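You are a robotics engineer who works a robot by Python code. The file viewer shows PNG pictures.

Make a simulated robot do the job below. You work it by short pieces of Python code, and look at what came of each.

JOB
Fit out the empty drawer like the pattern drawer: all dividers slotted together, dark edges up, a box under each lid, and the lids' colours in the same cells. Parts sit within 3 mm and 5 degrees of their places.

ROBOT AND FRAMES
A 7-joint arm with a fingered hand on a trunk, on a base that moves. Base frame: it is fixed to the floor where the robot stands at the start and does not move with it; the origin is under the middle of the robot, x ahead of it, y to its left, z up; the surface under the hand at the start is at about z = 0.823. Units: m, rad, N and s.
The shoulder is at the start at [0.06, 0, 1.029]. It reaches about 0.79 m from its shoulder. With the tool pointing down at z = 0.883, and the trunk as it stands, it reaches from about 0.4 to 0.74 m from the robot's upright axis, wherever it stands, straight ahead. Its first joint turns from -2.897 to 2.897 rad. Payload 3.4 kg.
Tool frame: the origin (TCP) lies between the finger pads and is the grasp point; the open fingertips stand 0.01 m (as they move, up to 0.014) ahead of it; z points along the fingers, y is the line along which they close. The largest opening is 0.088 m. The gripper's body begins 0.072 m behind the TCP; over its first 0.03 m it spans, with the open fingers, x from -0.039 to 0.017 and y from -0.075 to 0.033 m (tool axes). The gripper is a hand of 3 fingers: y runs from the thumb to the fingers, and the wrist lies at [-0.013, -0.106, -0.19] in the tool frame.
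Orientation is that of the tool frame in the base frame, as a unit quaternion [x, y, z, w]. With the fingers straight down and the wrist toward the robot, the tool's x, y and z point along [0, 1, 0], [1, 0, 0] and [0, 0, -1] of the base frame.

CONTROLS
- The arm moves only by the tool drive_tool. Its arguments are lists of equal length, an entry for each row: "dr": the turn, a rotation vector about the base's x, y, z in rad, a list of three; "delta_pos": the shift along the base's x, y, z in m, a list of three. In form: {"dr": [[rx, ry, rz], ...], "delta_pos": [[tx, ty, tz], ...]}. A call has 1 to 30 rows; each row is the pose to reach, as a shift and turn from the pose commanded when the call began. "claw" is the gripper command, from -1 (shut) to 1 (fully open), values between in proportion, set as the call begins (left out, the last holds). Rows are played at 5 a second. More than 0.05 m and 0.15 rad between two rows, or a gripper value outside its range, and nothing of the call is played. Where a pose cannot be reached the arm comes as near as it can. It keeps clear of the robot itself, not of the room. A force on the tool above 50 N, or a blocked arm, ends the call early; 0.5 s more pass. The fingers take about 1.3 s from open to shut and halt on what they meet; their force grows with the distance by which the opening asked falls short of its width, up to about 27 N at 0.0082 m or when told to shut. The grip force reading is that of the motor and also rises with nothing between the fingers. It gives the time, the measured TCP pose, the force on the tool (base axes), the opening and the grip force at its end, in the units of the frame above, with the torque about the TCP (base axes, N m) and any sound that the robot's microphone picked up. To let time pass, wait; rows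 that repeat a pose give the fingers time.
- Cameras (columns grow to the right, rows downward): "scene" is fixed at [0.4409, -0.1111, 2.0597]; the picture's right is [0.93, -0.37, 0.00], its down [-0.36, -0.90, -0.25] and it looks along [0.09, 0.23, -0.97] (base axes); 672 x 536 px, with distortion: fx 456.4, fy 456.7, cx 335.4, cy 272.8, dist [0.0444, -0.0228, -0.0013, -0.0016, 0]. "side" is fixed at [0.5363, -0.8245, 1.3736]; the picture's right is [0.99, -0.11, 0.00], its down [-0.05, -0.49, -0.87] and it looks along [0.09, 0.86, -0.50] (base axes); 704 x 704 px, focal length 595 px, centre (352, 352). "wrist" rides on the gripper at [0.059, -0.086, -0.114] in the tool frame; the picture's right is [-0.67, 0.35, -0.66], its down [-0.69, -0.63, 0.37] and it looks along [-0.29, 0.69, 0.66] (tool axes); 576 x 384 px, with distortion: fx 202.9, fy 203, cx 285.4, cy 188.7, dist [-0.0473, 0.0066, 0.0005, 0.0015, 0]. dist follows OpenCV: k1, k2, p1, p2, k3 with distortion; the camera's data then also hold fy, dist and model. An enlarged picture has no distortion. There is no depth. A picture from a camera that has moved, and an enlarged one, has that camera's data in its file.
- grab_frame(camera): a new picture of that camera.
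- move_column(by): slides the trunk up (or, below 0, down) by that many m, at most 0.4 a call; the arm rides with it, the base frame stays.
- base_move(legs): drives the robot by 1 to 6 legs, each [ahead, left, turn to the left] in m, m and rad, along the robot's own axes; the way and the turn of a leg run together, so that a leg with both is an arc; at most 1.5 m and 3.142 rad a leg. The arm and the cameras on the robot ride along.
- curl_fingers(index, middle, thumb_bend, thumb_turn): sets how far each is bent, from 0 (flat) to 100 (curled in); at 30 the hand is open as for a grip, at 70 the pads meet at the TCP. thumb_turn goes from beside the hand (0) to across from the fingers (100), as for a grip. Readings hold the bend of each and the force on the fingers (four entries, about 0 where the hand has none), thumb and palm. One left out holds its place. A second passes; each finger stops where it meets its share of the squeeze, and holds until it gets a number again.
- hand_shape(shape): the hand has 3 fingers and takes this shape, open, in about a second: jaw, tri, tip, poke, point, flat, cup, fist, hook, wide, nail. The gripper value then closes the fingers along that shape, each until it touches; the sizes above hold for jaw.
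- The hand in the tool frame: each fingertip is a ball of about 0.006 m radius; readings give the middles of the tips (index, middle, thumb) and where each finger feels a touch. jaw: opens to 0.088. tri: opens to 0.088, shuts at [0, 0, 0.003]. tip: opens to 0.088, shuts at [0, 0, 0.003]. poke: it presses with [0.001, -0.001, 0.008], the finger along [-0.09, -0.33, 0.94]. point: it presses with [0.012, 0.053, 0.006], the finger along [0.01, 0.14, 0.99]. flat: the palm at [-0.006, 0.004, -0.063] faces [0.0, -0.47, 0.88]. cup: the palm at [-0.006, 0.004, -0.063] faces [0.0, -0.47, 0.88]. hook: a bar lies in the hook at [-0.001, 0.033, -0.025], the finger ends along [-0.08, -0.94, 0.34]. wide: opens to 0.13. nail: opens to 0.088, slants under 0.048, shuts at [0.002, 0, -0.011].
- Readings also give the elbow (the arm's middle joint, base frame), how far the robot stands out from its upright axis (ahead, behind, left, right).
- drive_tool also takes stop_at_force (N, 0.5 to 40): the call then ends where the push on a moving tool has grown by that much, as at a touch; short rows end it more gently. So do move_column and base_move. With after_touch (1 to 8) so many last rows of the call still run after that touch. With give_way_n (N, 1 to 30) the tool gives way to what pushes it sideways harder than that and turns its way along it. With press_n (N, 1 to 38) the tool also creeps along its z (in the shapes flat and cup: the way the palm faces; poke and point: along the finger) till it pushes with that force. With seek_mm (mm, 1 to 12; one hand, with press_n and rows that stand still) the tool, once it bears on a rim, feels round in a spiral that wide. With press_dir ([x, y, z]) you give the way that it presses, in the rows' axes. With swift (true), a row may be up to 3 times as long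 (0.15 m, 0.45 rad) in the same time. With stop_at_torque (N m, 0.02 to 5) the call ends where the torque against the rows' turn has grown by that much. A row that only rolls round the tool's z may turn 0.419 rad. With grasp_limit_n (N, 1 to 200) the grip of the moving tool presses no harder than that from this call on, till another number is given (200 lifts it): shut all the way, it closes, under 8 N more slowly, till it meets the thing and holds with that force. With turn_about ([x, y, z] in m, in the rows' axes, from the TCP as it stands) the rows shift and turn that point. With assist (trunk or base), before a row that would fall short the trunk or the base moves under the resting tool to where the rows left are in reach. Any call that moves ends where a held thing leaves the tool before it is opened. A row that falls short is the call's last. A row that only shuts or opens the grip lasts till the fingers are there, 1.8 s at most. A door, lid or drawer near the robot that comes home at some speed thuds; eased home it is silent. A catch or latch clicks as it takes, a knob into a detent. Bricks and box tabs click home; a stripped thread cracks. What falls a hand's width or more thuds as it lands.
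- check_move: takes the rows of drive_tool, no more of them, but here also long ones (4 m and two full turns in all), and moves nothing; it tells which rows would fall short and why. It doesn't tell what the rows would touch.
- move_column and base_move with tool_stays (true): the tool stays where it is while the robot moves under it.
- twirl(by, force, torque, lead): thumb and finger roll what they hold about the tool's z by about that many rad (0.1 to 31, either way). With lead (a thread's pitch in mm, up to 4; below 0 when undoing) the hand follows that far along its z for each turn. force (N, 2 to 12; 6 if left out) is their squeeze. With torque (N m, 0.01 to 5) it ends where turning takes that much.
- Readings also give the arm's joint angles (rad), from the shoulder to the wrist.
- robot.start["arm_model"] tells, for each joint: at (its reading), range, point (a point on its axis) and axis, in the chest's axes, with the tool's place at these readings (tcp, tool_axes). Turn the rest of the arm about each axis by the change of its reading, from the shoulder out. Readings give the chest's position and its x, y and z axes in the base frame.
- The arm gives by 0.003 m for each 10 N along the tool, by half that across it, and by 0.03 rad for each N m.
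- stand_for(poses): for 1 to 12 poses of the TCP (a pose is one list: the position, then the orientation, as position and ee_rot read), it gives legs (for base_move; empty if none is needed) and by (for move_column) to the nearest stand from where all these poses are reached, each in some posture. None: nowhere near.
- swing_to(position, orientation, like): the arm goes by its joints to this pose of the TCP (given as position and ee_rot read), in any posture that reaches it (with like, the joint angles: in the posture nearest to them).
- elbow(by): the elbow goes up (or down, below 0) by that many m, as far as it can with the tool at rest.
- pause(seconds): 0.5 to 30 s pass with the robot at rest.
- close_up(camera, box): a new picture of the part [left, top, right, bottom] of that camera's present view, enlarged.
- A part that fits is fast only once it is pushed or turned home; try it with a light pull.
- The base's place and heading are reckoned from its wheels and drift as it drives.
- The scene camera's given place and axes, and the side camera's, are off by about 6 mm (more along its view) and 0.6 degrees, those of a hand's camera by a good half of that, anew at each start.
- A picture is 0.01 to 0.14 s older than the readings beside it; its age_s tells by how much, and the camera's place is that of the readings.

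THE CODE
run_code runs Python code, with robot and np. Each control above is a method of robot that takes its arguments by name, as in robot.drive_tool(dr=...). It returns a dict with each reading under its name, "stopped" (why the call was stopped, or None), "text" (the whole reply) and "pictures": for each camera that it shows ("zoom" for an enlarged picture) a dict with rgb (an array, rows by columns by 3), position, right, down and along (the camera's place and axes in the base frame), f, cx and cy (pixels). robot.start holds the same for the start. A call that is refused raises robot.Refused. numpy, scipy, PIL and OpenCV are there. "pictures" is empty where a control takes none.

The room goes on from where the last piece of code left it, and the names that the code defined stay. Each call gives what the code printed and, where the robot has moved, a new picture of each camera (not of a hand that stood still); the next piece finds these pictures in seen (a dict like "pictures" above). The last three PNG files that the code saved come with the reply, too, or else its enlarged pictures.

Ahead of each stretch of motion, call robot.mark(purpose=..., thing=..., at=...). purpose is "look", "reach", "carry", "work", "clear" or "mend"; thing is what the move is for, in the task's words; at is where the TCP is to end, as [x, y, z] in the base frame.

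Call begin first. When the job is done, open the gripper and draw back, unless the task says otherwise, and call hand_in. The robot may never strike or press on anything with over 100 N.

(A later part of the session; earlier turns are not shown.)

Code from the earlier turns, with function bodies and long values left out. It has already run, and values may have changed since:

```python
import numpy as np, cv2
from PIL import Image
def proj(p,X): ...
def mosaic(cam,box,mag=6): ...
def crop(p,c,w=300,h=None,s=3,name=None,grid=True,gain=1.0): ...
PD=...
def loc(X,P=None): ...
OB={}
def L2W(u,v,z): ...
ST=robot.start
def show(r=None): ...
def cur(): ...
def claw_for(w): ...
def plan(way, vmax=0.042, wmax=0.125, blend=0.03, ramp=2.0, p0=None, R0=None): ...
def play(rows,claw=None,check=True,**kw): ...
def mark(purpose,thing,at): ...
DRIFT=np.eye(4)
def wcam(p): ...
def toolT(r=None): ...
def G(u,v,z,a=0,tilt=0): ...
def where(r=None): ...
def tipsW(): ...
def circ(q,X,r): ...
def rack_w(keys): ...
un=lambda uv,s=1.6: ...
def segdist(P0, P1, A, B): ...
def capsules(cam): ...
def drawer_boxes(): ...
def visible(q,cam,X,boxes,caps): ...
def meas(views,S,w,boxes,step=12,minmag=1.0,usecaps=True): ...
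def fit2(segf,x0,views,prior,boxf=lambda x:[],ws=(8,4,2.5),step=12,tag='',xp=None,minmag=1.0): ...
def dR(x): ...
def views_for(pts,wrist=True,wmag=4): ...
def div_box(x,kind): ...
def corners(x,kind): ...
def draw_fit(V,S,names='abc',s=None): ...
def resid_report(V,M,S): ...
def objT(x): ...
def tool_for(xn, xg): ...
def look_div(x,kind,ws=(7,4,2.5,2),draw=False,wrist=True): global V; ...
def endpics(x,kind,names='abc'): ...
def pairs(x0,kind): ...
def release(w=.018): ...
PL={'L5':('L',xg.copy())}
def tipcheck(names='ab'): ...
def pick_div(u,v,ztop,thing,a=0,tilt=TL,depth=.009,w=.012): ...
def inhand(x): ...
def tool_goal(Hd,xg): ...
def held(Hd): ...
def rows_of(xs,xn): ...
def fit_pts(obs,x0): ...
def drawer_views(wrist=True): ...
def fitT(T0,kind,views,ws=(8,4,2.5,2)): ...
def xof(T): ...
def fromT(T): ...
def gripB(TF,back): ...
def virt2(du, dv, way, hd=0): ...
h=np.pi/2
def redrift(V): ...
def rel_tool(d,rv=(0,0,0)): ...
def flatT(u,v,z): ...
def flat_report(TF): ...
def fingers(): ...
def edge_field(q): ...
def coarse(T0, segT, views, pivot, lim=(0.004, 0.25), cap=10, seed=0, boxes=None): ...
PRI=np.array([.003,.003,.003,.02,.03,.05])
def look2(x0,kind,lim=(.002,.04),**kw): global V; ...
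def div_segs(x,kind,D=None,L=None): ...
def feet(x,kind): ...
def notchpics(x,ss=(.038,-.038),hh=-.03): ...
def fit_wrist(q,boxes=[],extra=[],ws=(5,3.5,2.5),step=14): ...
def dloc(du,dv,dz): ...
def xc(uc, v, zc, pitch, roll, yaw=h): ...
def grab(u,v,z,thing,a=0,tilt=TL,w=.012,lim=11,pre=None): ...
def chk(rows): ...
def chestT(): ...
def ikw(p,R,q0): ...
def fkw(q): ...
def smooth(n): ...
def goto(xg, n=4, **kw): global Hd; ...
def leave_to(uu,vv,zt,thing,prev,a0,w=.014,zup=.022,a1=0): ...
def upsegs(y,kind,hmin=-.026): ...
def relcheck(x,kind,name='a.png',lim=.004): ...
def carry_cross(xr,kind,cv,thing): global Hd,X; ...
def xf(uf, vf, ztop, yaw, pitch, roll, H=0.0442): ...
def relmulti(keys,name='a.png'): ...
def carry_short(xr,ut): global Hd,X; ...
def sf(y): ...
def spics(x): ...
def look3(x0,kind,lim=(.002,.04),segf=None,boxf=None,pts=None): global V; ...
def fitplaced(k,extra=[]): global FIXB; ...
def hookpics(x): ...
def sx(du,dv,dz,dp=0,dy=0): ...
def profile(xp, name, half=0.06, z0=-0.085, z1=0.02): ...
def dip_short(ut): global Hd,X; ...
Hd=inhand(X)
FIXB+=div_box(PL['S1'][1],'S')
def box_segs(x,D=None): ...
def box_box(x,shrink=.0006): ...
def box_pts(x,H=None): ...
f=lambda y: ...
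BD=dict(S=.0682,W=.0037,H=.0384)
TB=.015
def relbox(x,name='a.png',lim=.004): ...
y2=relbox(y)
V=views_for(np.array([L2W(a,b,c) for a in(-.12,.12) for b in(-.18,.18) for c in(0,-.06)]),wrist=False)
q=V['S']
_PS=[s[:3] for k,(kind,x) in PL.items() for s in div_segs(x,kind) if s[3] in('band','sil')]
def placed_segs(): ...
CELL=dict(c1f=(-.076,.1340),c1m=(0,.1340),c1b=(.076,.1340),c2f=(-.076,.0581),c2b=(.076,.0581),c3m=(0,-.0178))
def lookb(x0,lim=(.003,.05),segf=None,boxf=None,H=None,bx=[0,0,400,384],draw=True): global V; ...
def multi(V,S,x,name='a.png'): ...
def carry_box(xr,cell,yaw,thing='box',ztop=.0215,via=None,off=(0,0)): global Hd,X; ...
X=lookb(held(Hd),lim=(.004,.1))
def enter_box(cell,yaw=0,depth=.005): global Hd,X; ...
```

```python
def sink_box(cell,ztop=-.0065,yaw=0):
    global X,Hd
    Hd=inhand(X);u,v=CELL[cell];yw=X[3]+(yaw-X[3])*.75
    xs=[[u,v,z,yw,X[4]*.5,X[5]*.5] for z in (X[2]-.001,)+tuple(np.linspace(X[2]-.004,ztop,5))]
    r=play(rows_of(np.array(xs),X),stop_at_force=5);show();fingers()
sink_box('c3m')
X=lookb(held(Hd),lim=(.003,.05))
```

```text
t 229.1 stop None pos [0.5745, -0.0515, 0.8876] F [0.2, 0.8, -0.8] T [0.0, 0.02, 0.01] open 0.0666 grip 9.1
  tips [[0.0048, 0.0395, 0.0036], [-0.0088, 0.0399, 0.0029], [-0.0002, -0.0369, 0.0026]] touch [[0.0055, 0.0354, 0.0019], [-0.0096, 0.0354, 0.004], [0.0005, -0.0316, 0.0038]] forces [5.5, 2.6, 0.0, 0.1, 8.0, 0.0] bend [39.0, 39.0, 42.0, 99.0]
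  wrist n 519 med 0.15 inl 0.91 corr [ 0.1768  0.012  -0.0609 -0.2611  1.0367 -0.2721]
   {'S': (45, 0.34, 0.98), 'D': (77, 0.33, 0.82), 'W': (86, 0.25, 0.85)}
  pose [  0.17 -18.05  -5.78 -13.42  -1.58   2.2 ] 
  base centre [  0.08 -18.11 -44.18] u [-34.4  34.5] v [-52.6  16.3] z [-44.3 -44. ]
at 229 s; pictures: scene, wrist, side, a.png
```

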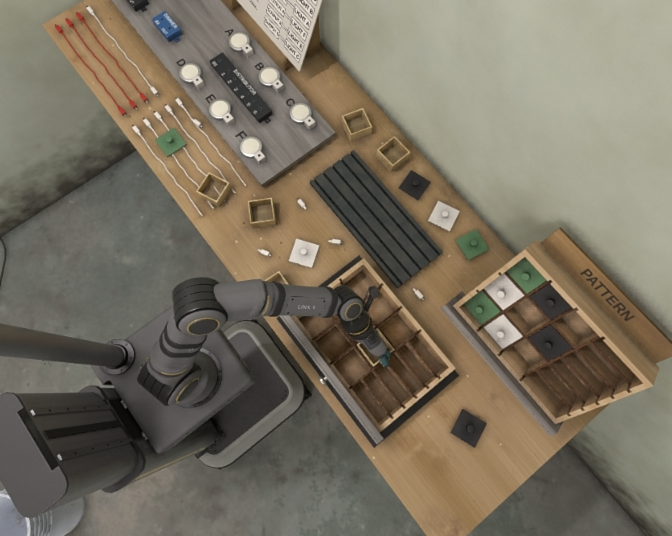

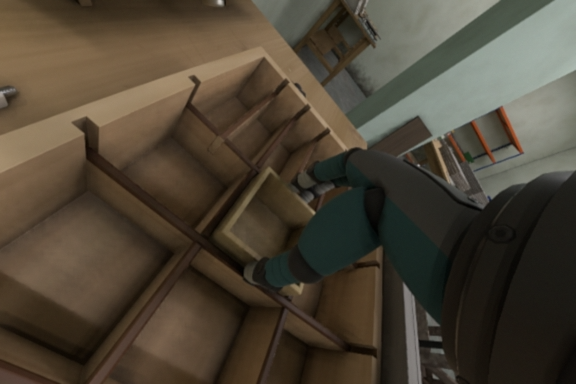

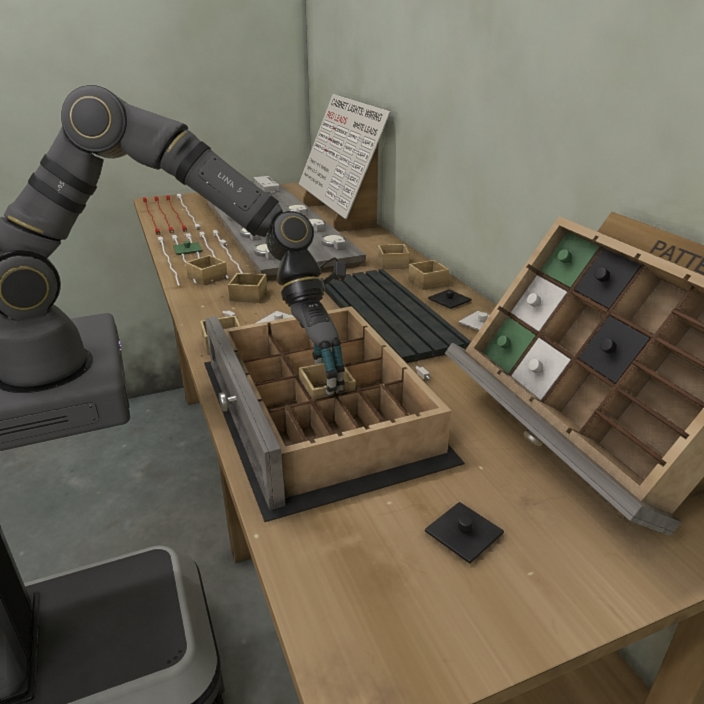

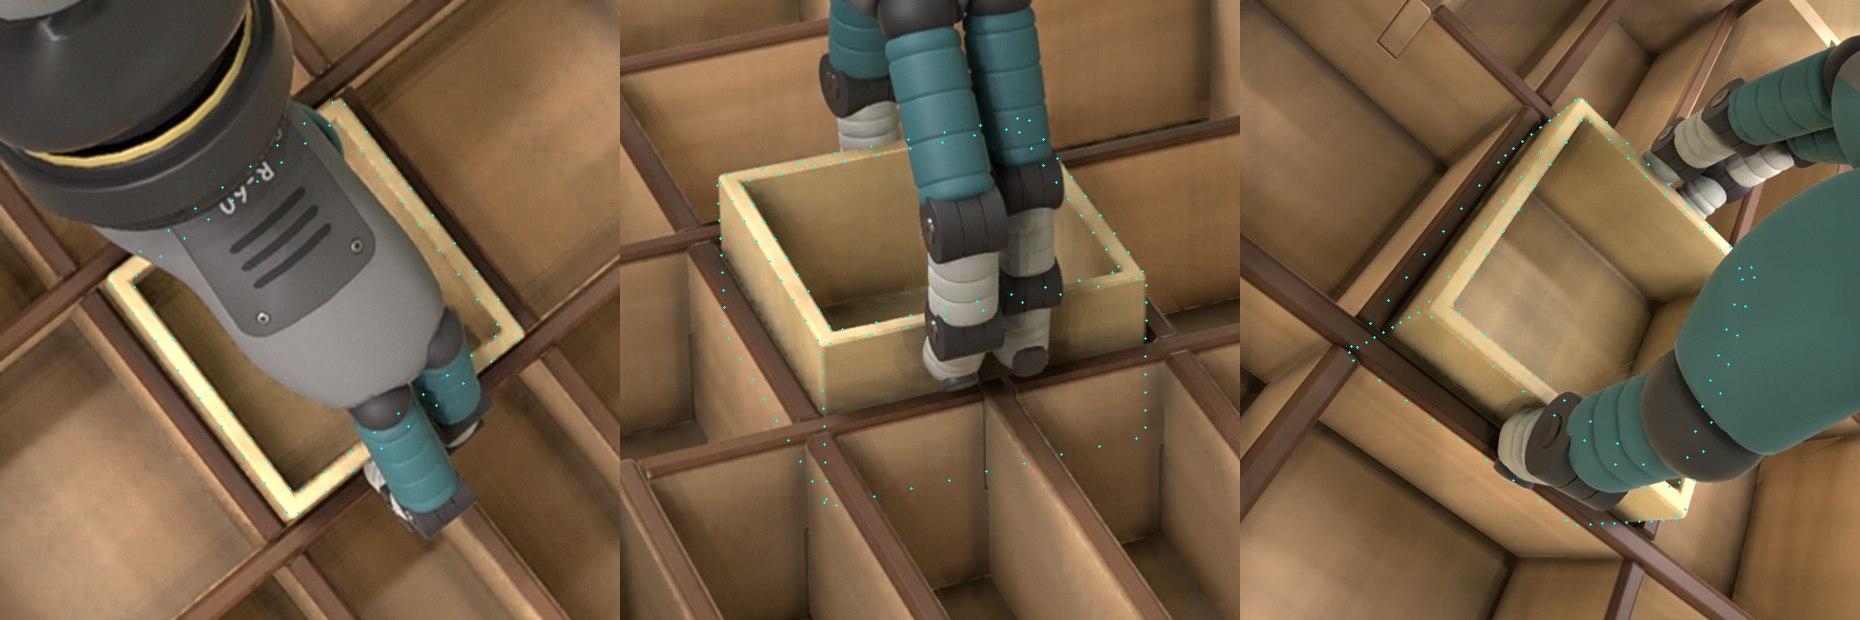

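```python
def let_box(cell,w=.086,yaw=0):
    global X
    mark('clear','box',cur()[0]+[0,0,.045])
    r=play([dloc(0,0,.0005)],claw=claw_for(w),check=False);show();print([l for l in r['text'].split('\n') if 'sound' in l or 'heard' in l])
    X=lookb(np.array([*CELL[cell],-.027,yaw,0,0]),lim=(.002,.02))
let_box('c3m')
def fixbox(k):
    x=np.r_[OB[k][:4],0,0];Vv=views_for(box_pts(x),wrist=False);full=lambda y:np.r_[y[:2],-.0375,y[2],0,0]
    y=full(fit2(lambda y:box_segs(full(y)),x[[0,1,3]],Vv,np.array([.003,.003,.03]),boxf=lambda y:box_box(full(y),.0012),ws=(5,3,2),step=8));print(k,np.round(y*1000,1),np.round((y-x)*1000,1));return y
xb=fixbox('b5')
```

```text
t 230.7 stop None pos [0.5744, -0.0512, 0.8876] F [1.1, -0.7, 0.8] T [0.07, 0.01, -0.01] open 0.0852 grip 0.0
[]
  wrist n 543 med 0.17 inl 0.93 corr [ 0.0597 -0.0022  0.0092 -0.1861  0.4728 -0.3299]
   {'S': (41, 0.92, 0.68), 'D': (47, 0.16, 0.77), 'W': (112, 0.32, 1.0)}
  pose [ -0.08 -17.59 -26.28 -11.42  -1.18   2.14] 
  base centre [ -0.17 -17.63 -64.68] u [-34.6  34.2] v [-52.   16.8] z [-64.8 -64.6]
   {'S': (18, 1.25, 0.39), 'D': (77, 0.28, 0.96)}
b5 [-107.2  270.   -37.5  -50.9    0.     0. ] [ 0.1  0.6 -0.   3.5  0.   0. ]
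at 231 s; pictures: scene, wrist, side, a.png
```

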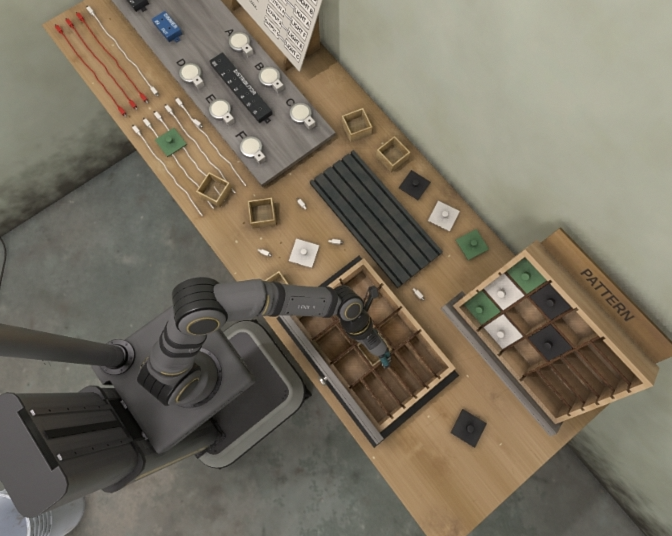

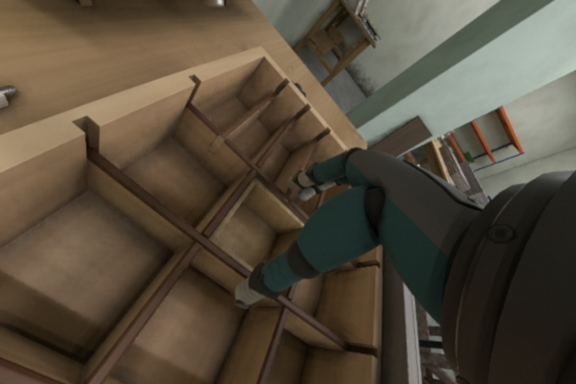

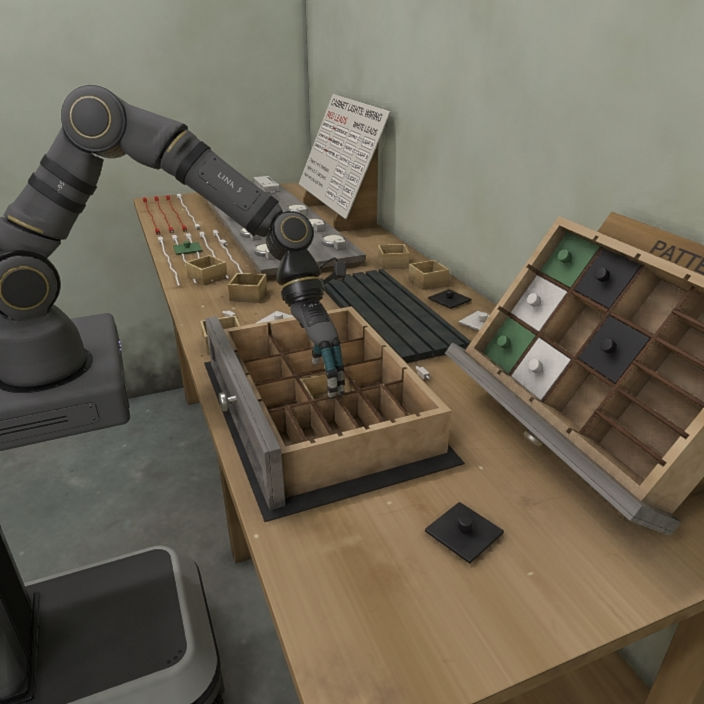

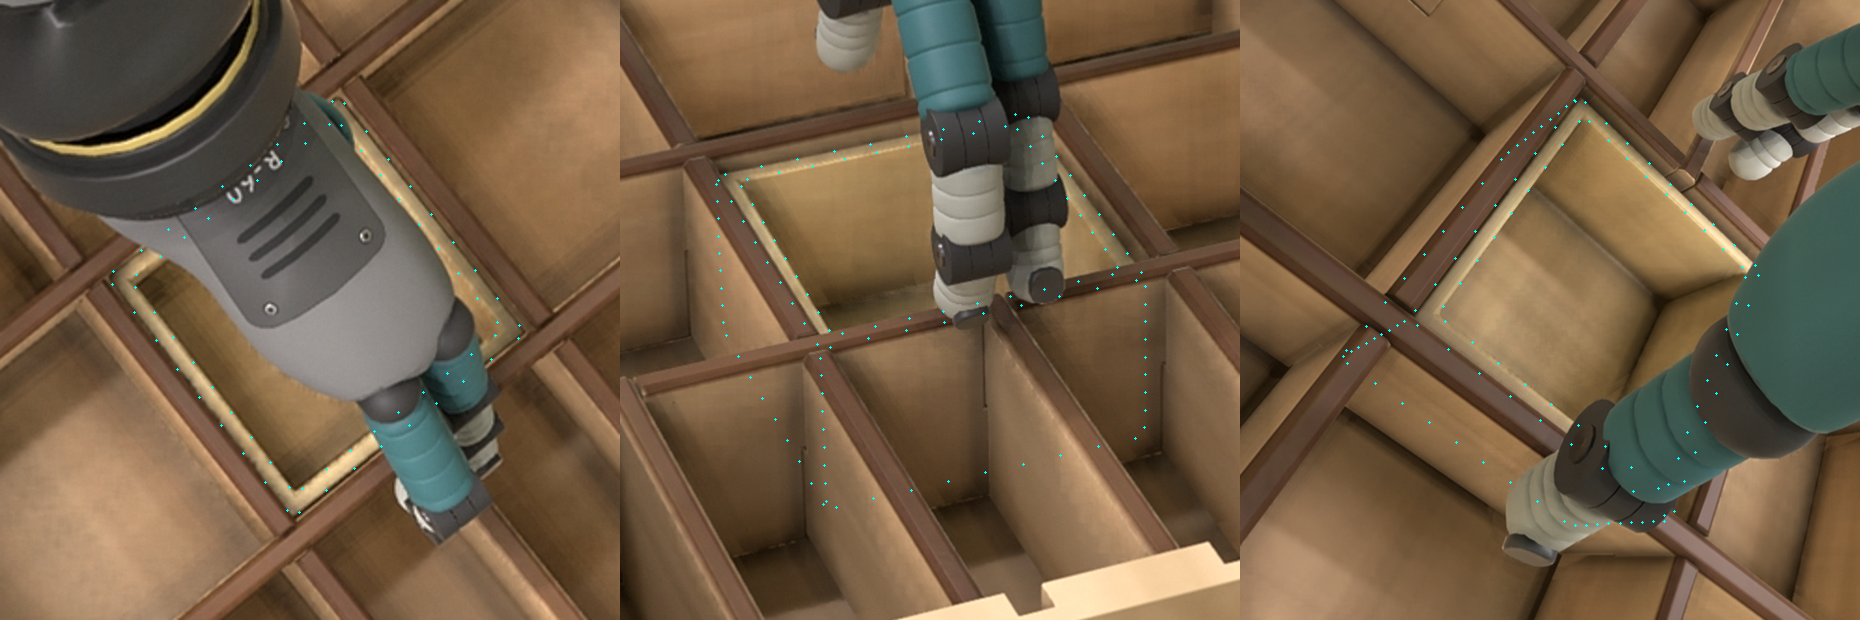

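```python
BOX={'c3m':X.copy()};FIXB+=box_box(X,0)
def to_box(xb,a,zup=.045,tilt=TB,via=None,claw=None,at=None,hover=.025):
    u,v,z=where()[0];p0,R0=cur();tu,tv=at if at is not None else xb[:2]
    mark('reach','box',G(tu,tv,xb[2]-.0025)[0])
    way=[(p0+[0,0,zup-z],R0)]+(via or [])+[G(tu,tv,zup,a,tilt),G(tu,tv,xb[2]+hover,a,tilt)]
    rows=plan(way,blend=.03,vmax=.04,wmax=.135,ramp=2.5);print(len(rows))
    r=play(rows,claw=claw);show();print(where(),ST['joint angles'])
to_box(xb,xb[3]-h)
y=relbox(xb)
```

```text
13
t 234.2 stop None pos [0.3906, 0.193, 0.8853] F [0.1, -0.5, 0.3] T [-0.02, -0.02, -0.01] open 0.0849 grip 0.1
(array([-0.1073,  0.2697, -0.0115]), array([-0.0103, -0.0161, -1.6193])) [-0.911, 0.267, -0.419, 2.124, -0.49, 1.182, 2.391]
   {'W': (166, 0.25, 0.89)}
  seen - known mm [-1.08  1.59  0.82 -6.47  0.    0.  ]
at 234 s; pictures: scene, wrist, side, a.png
```

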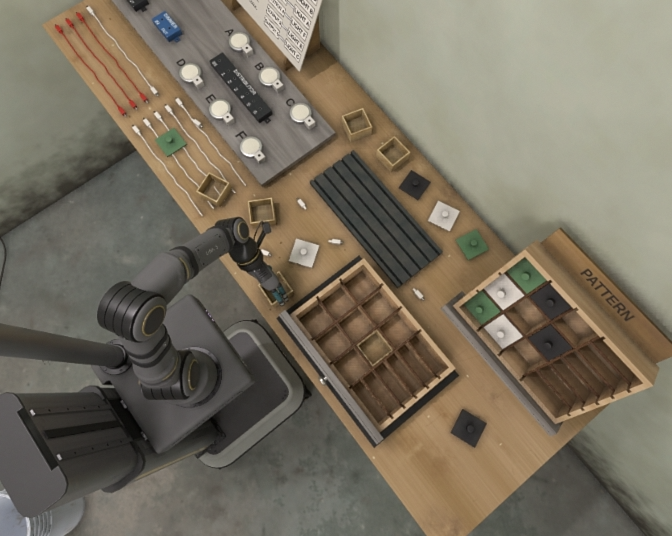

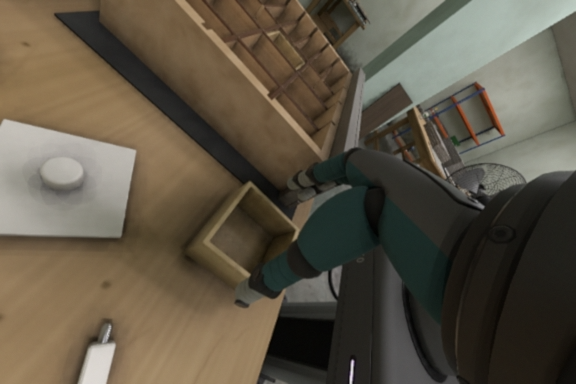

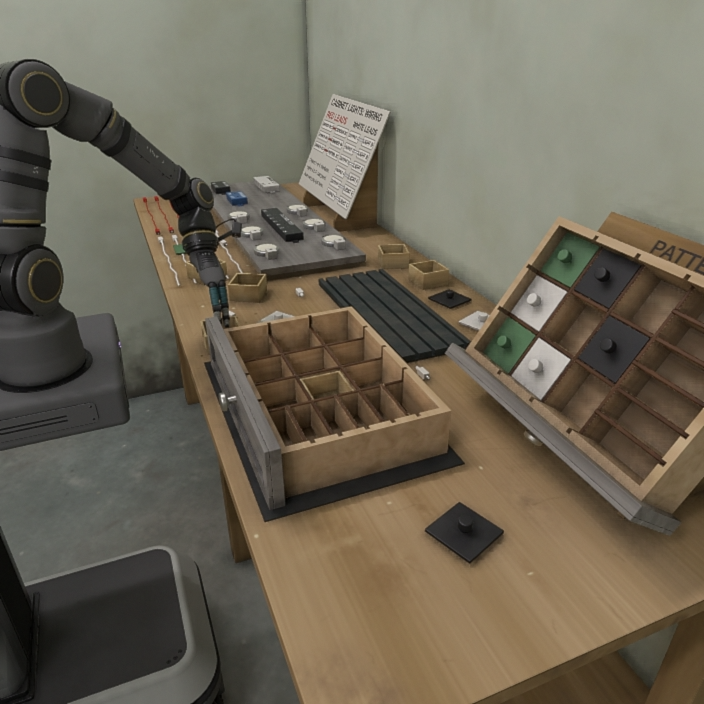

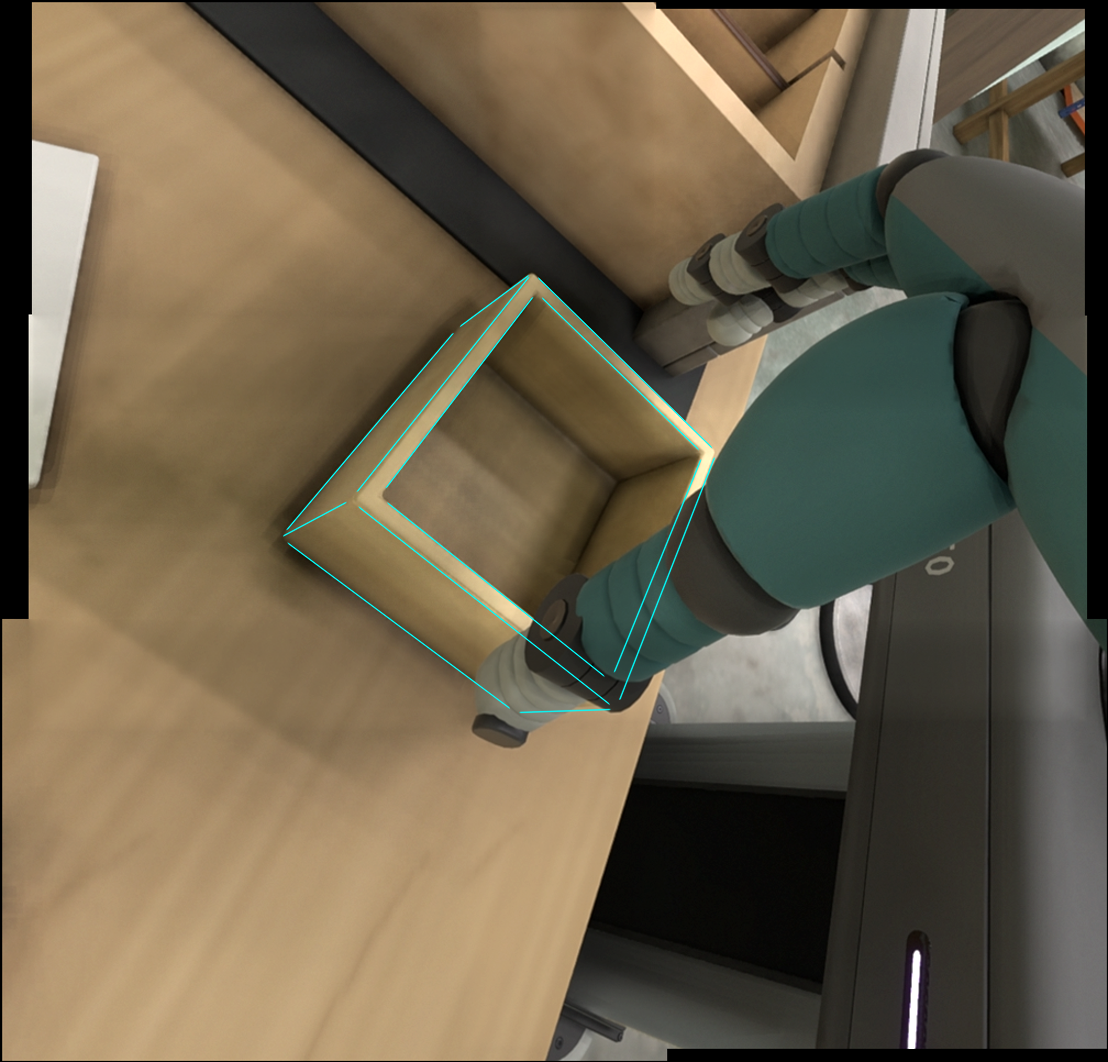

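```python
grab(y[0]+.0005,y[1]+.001,y[2]-.0015,'box',a=y[3]-h,tilt=TB,w=None,lim=9)
y2=relbox(y)
carry_box(y2,'c2f',0,via=[G(-.07,.235,.064,-h,TB)],off=(.004,.001))
X=lookb(held(Hd),lim=(.004,.1))
```

```text
t 235.8 stop None pos [0.3905, 0.1957, 0.8585] F [-0.4, -0.5, -0.9] T [-0.01, 0.01, -0.01] open 0.0849 grip 0.0
(array([-0.1066,  0.2723, -0.0383]), array([-0.0134, -0.0045, -1.6275]))
t 237.3 stop None pos [0.3905, 0.1959, 0.8583] F [-0.1, 0.3, -0.4] T [0.03, 0.0, -0.02] open 0.0665 grip 9.1
  tips [[0.0051, 0.0383, 0.0046], [-0.0095, 0.0383, 0.0032], [0.0003, -0.0389, 0.0028]] touch [[0.0058, 0.0342, 0.0042], [-0.0087, 0.0342, 0.0037], [-0.0002, -0.0354, 0.0033]] forces [4.6, 3.0, 0.1, 0.0, 7.5, 0.0] bend [41.0, 41.0, 39.0, 99.0]
   {'W': (126, 0.53, 0.91)}
  seen - known mm [  0.2    4.68  -2.17 -10.37   0.     0.  ]
13
t 240.4 stop None pos [0.486, -0.0043, 0.9196] F [0.3, -0.1, -0.3] T [-0.03, -0.01, -0.03] open 0.0659 grip 9.1
(array([-0.0708,  0.0536,  0.0228]), array([-0.016 , -0.012 , -1.5608])) [-0.511, 0.168, -0.691, 2.142, -0.73, 0.888, 1.871]
  tips [[0.0052, 0.0376, 0.0026], [-0.0095, 0.0383, 0.0032], [0.0003, -0.0389, 0.0028]] touch [[0.0052, 0.0343, 0.0035], [-0.0091, 0.0332, 0.0028], [-0.0002, -0.0347, 0.0035]] forces [5.1, 2.9, 0.0, 0.1, 7.9, 0.1] bend [41.0, 41.0, 39.0, 99.0]
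  wrist n 746 med 0.21 inl 0.92 corr [-0.1371 -0.067   0.0391  0.4539 -0.7041  0.0322]
   {'S': (46, 0.16, 0.98), 'D': (145, 0.49, 0.89), 'W': (164, 0.36, 0.74)}
  pose [-71.28  55.59  23.17  -6.82  -6.07 -14.07] 
  base centre [-70.74  55.35 -15.23] u [-105.   -36.5] v [21.1 89.6] z [-15.9 -14.5]
at 240 s; pictures: scene, wrist, side, a.png
```

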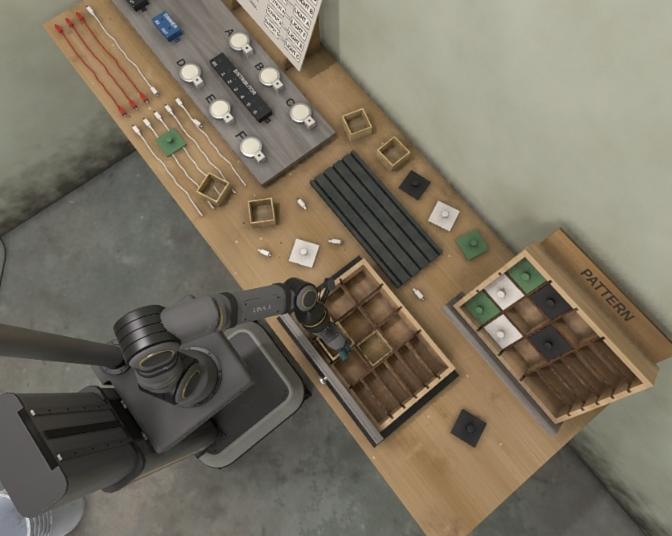

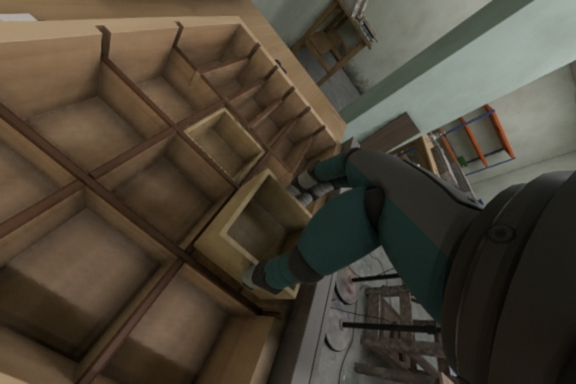

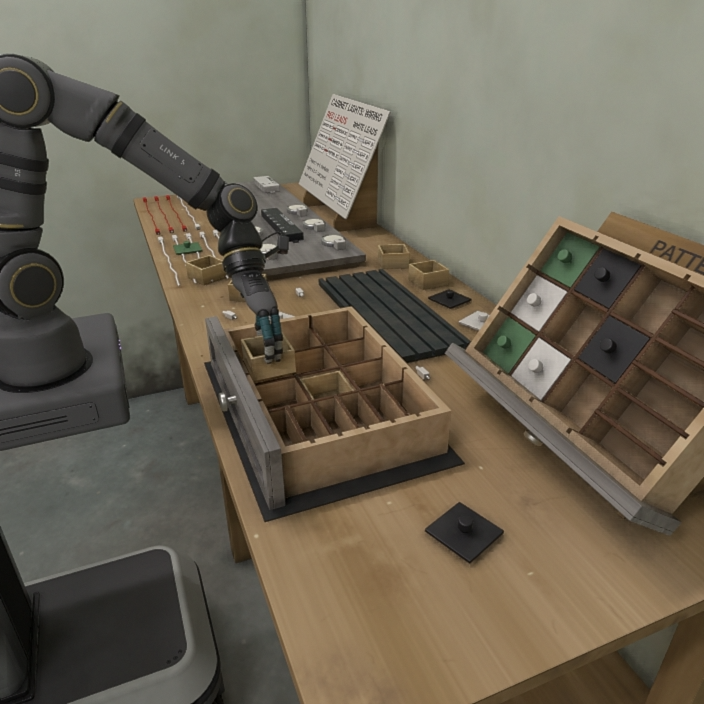

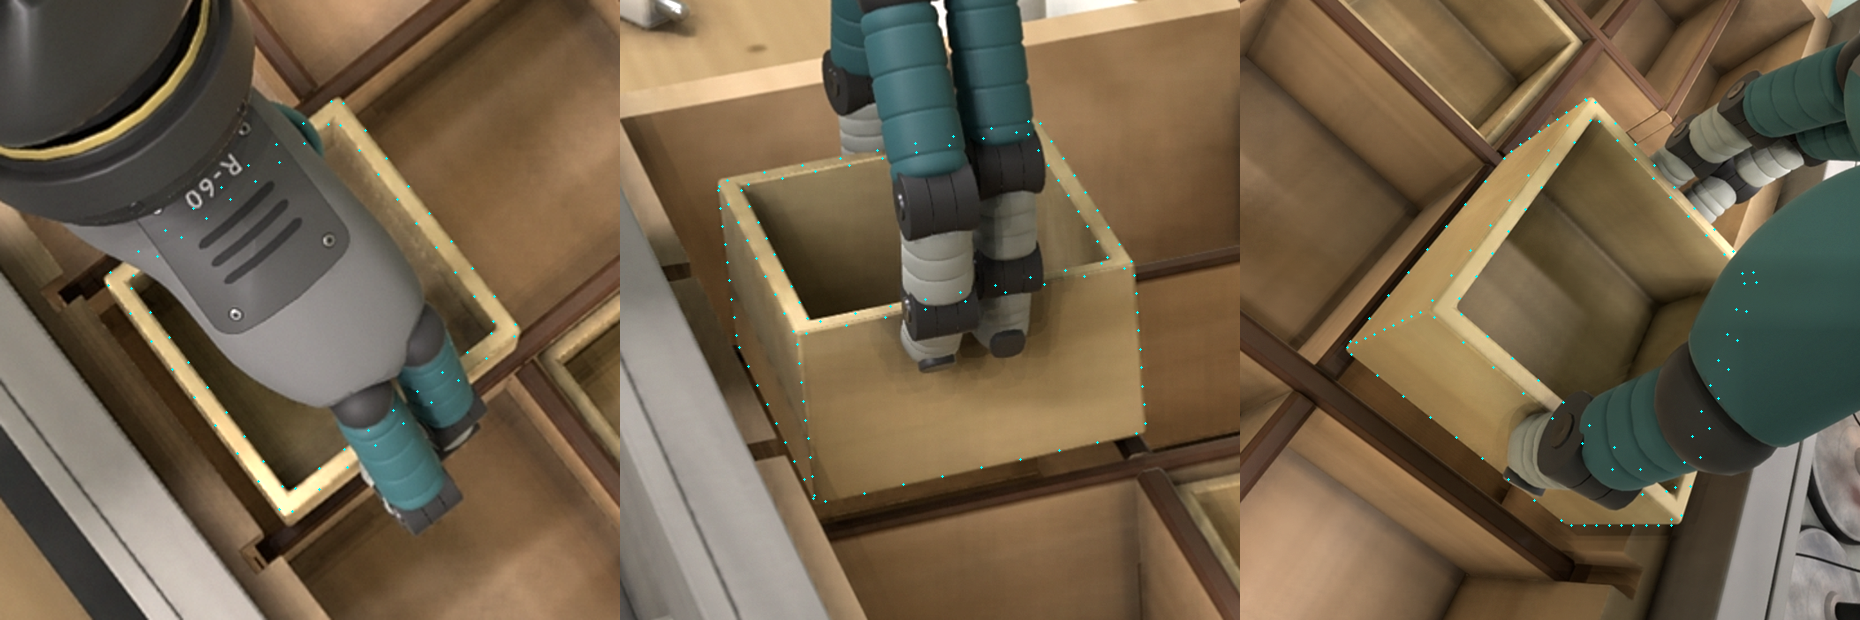

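```python
def enter_box(cell,yaw=0,depth=.006,gain=.7,off=(0,0)):
    global X,Hd
    Hd=inhand(X);u,v=np.array(CELL[cell])+off;z0=-.021+BD['H'];k=1-gain
    g=lambda z:xf(u,v,z,yaw+(X[3]-yaw)*k,X[4]*k,X[5]*k,H=BD['H'])
    z1=min(X[2]-.0005,z0+.003)
    xs=[(X+g(z1))/2,g(z1),g(z0+.0012),g(z0-.002),g(z0-depth)]
    r=play(rows_of(np.array(xs),X),stop_at_force=5);show();fingers()
    X=lookb(held(Hd),lim=(.003,.05))
def inside(): return np.array([loc(p) for p in box_pts(X)[1::2]])[:,2].max()<-.0228
enter_box('c2f')
if inside():
    sink_box('c2f',ztop=-.0075);X=lookb(held(Hd),lim=(.003,.05))
```

```text
t 242.2 stop None pos [0.481, -0.001, 0.9076] F [-0.1, -0.4, -1.3] T [-0.01, 0.01, -0.01] open 0.0671 grip 8.8
  tips [[0.0064, 0.0379, 0.0041], [-0.0095, 0.0383, 0.0032], [0.0003, -0.0389, 0.0028]] touch [[0.006, 0.0336, 0.0033], [-0.0093, 0.0334, 0.0034], [-0.0003, -0.0359, 0.0031]] forces [4.4, 3.2, 0.0, 0.0, 7.3, 0.0] bend [41.0, 41.0, 39.0, 99.0]
  wrist n 731 med 0.22 inl 0.92 corr [-0.0017 -0.2627  0.1804  1.2159 -0.1982 -0.2288]
   {'S': (58, 0.51, 1.0), 'D': (80, 0.26, 0.91), 'W': (128, 0.42, 0.88)}
  pose [-75.47  58.69  11.88   6.38   0.34   5.57] 
  base centre [-75.69  58.7  -26.52] u [-109.9  -41.5] v [24.5 92.9] z [-26.7 -26.3]
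t 243.8 stop None pos [0.4797, -0.0013, 0.888] F [0.2, 0.8, -0.2] T [0.02, 0.01, 0.02] open 0.0671 grip 9.4
  tips [[0.0061, 0.037, 0.0037], [-0.0095, 0.0383, 0.0032], [0.0003, -0.0389, 0.0028]] touch [[0.0069, 0.0339, 0.0032], [-0.0094, 0.0344, 0.003], [-0.0005, -0.0349, 0.0024]] forces [4.4, 3.2, 0.0, 0.1, 7.6, 0.1] bend [41.0, 41.0, 39.0, 99.0]
  wrist n 746 med 0.2 inl 0.9 corr [ 0.0867  0.0867  0.1437  0.1074  0.8202 -0.0148]
   {'S': (58, 0.65, 0.95), 'D': (53, 0.12, 0.94), 'W': (110, 0.48, 0.82)}
  pose [-76.29  58.3   -7.2    0.27   3.47   9.18] 
  base centre [-76.64  58.43 -45.6 ] u [-110.7  -42.6] v [24.4 92.4] z [-46.  -45.2]
at 244 s; pictures: scene, wrist, side, a.png
```

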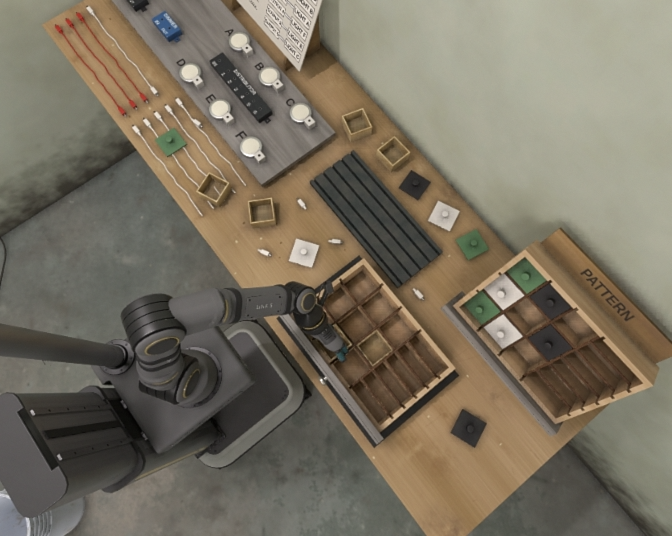

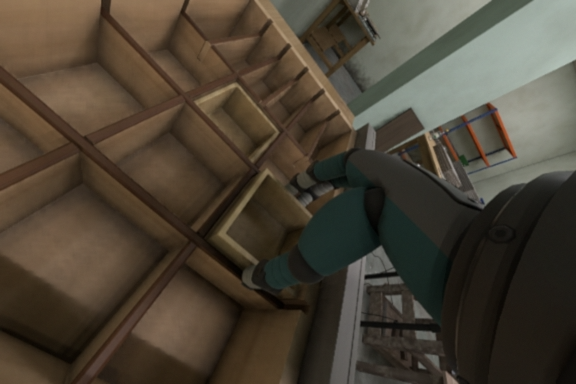

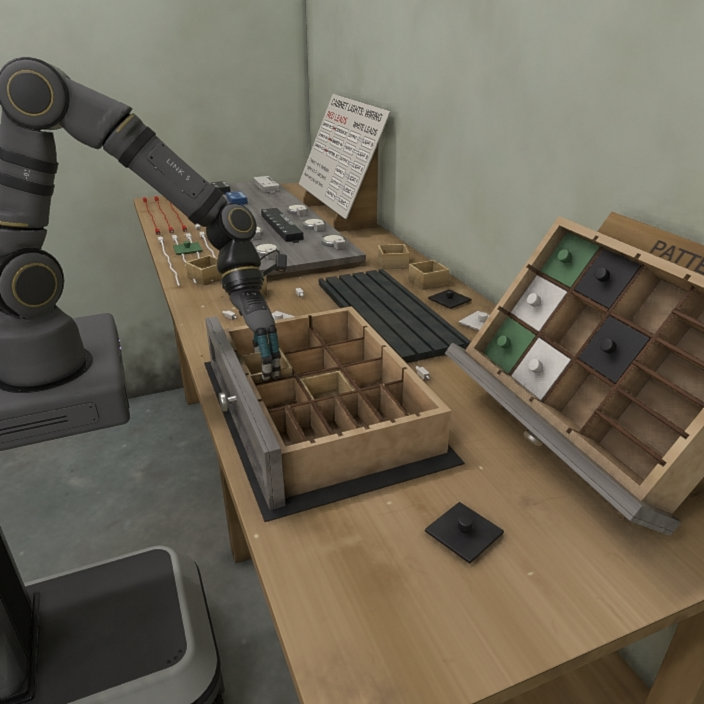

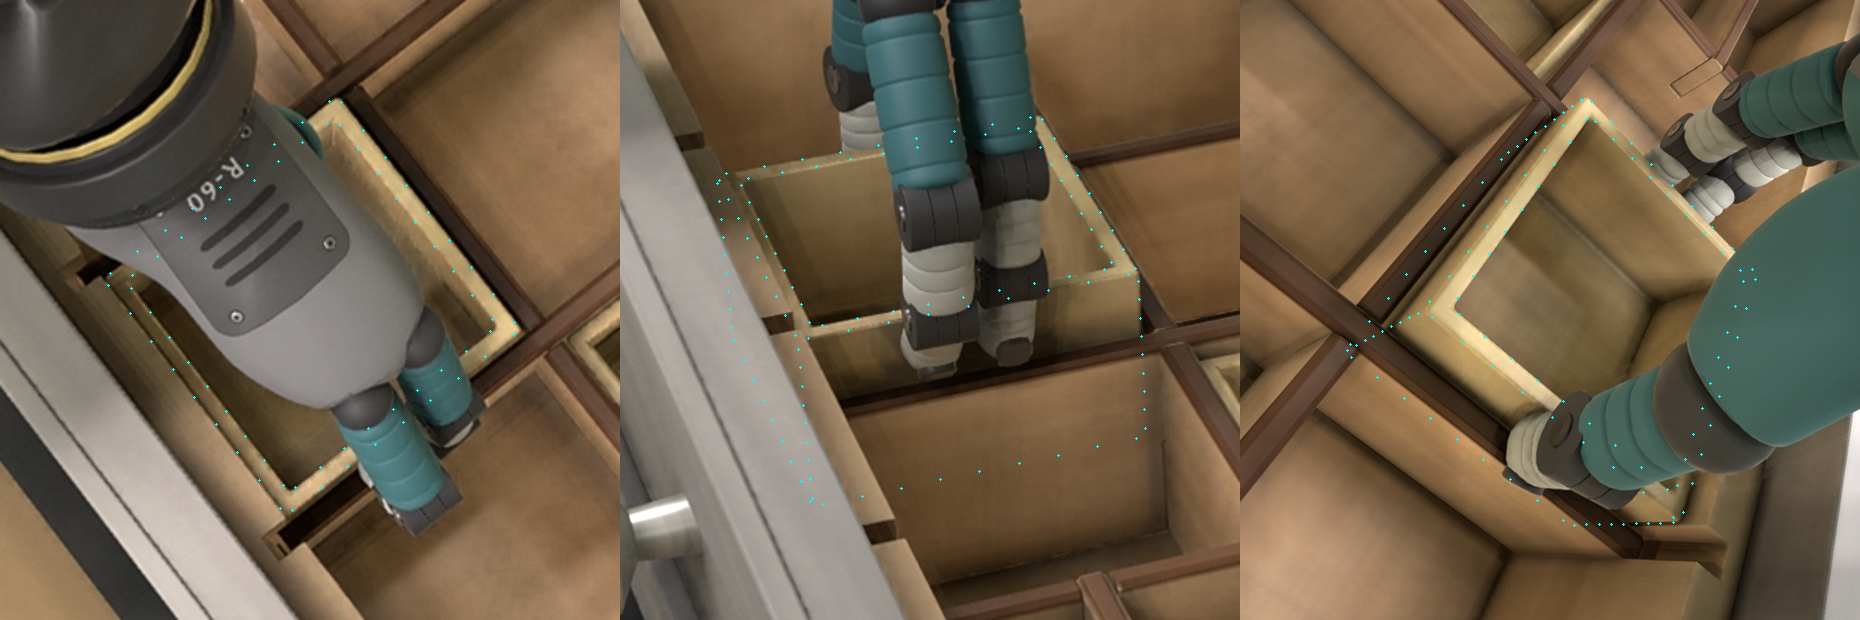

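```python
let_box('c2f');BOX['c2f']=X.copy()
xb=fixbox('b4')
if abs(X[2]+.0265)<.002:
    FIXB+=box_box(X,0)
    to_box(xb,xb[3],zup=.035,via=[G(-.04,.27,.04,-1.0,TB)])
    y=relbox(xb,'b.png')
```

```text
t 248.9 stop None pos [0.4796, -0.0012, 0.8881] F [0.3, -0.8, -0.2] T [0.01, -0.01, -0.01] open 0.0802 grip 0.0
[]
  wrist n 797 med 0.19 inl 0.84 corr [ 0.1515  0.031   0.0279 -0.2506  0.9617 -0.1464]
   {'S': (57, 0.66, 0.74), 'D': (20, 0.27, 0.95), 'W': (116, 0.32, 1.0)}
  pose [-75.65  58.74 -26.29   2.55   1.88  -1.31] 
  base centre [-75.6   58.81 -64.69] u [-109.7  -41.5] v [24.7 92.9] z [-64.8 -64.6]
   {'S': (133, 0.18, 0.98)}
b4 [  -7.7  471.9  -37.5 -511.1    0.     0. ] [ 0.1  0.2 -0.5 -1.1  0.   0. ]
15
t 252.4 stop None pos [0.4291, 0.4145, 0.8846] F [1.1, 0.4, -0.3] T [-0.03, 0.0, 0.02] open 0.0802 grip 0.0
(array([-0.0084,  0.4716, -0.0122]), array([-0.0048, -0.0138, -0.5113])) [-1.011, 0.534, -0.271, 1.717, -0.693, 0.84, 1.758]
   {'W': (176, 0.34, 0.95)}
  seen - known mm [-1.97  0.9   0.26  0.45  0.    0.  ]
at 252 s; pictures: scene, wrist, side, a.png, b.png
```

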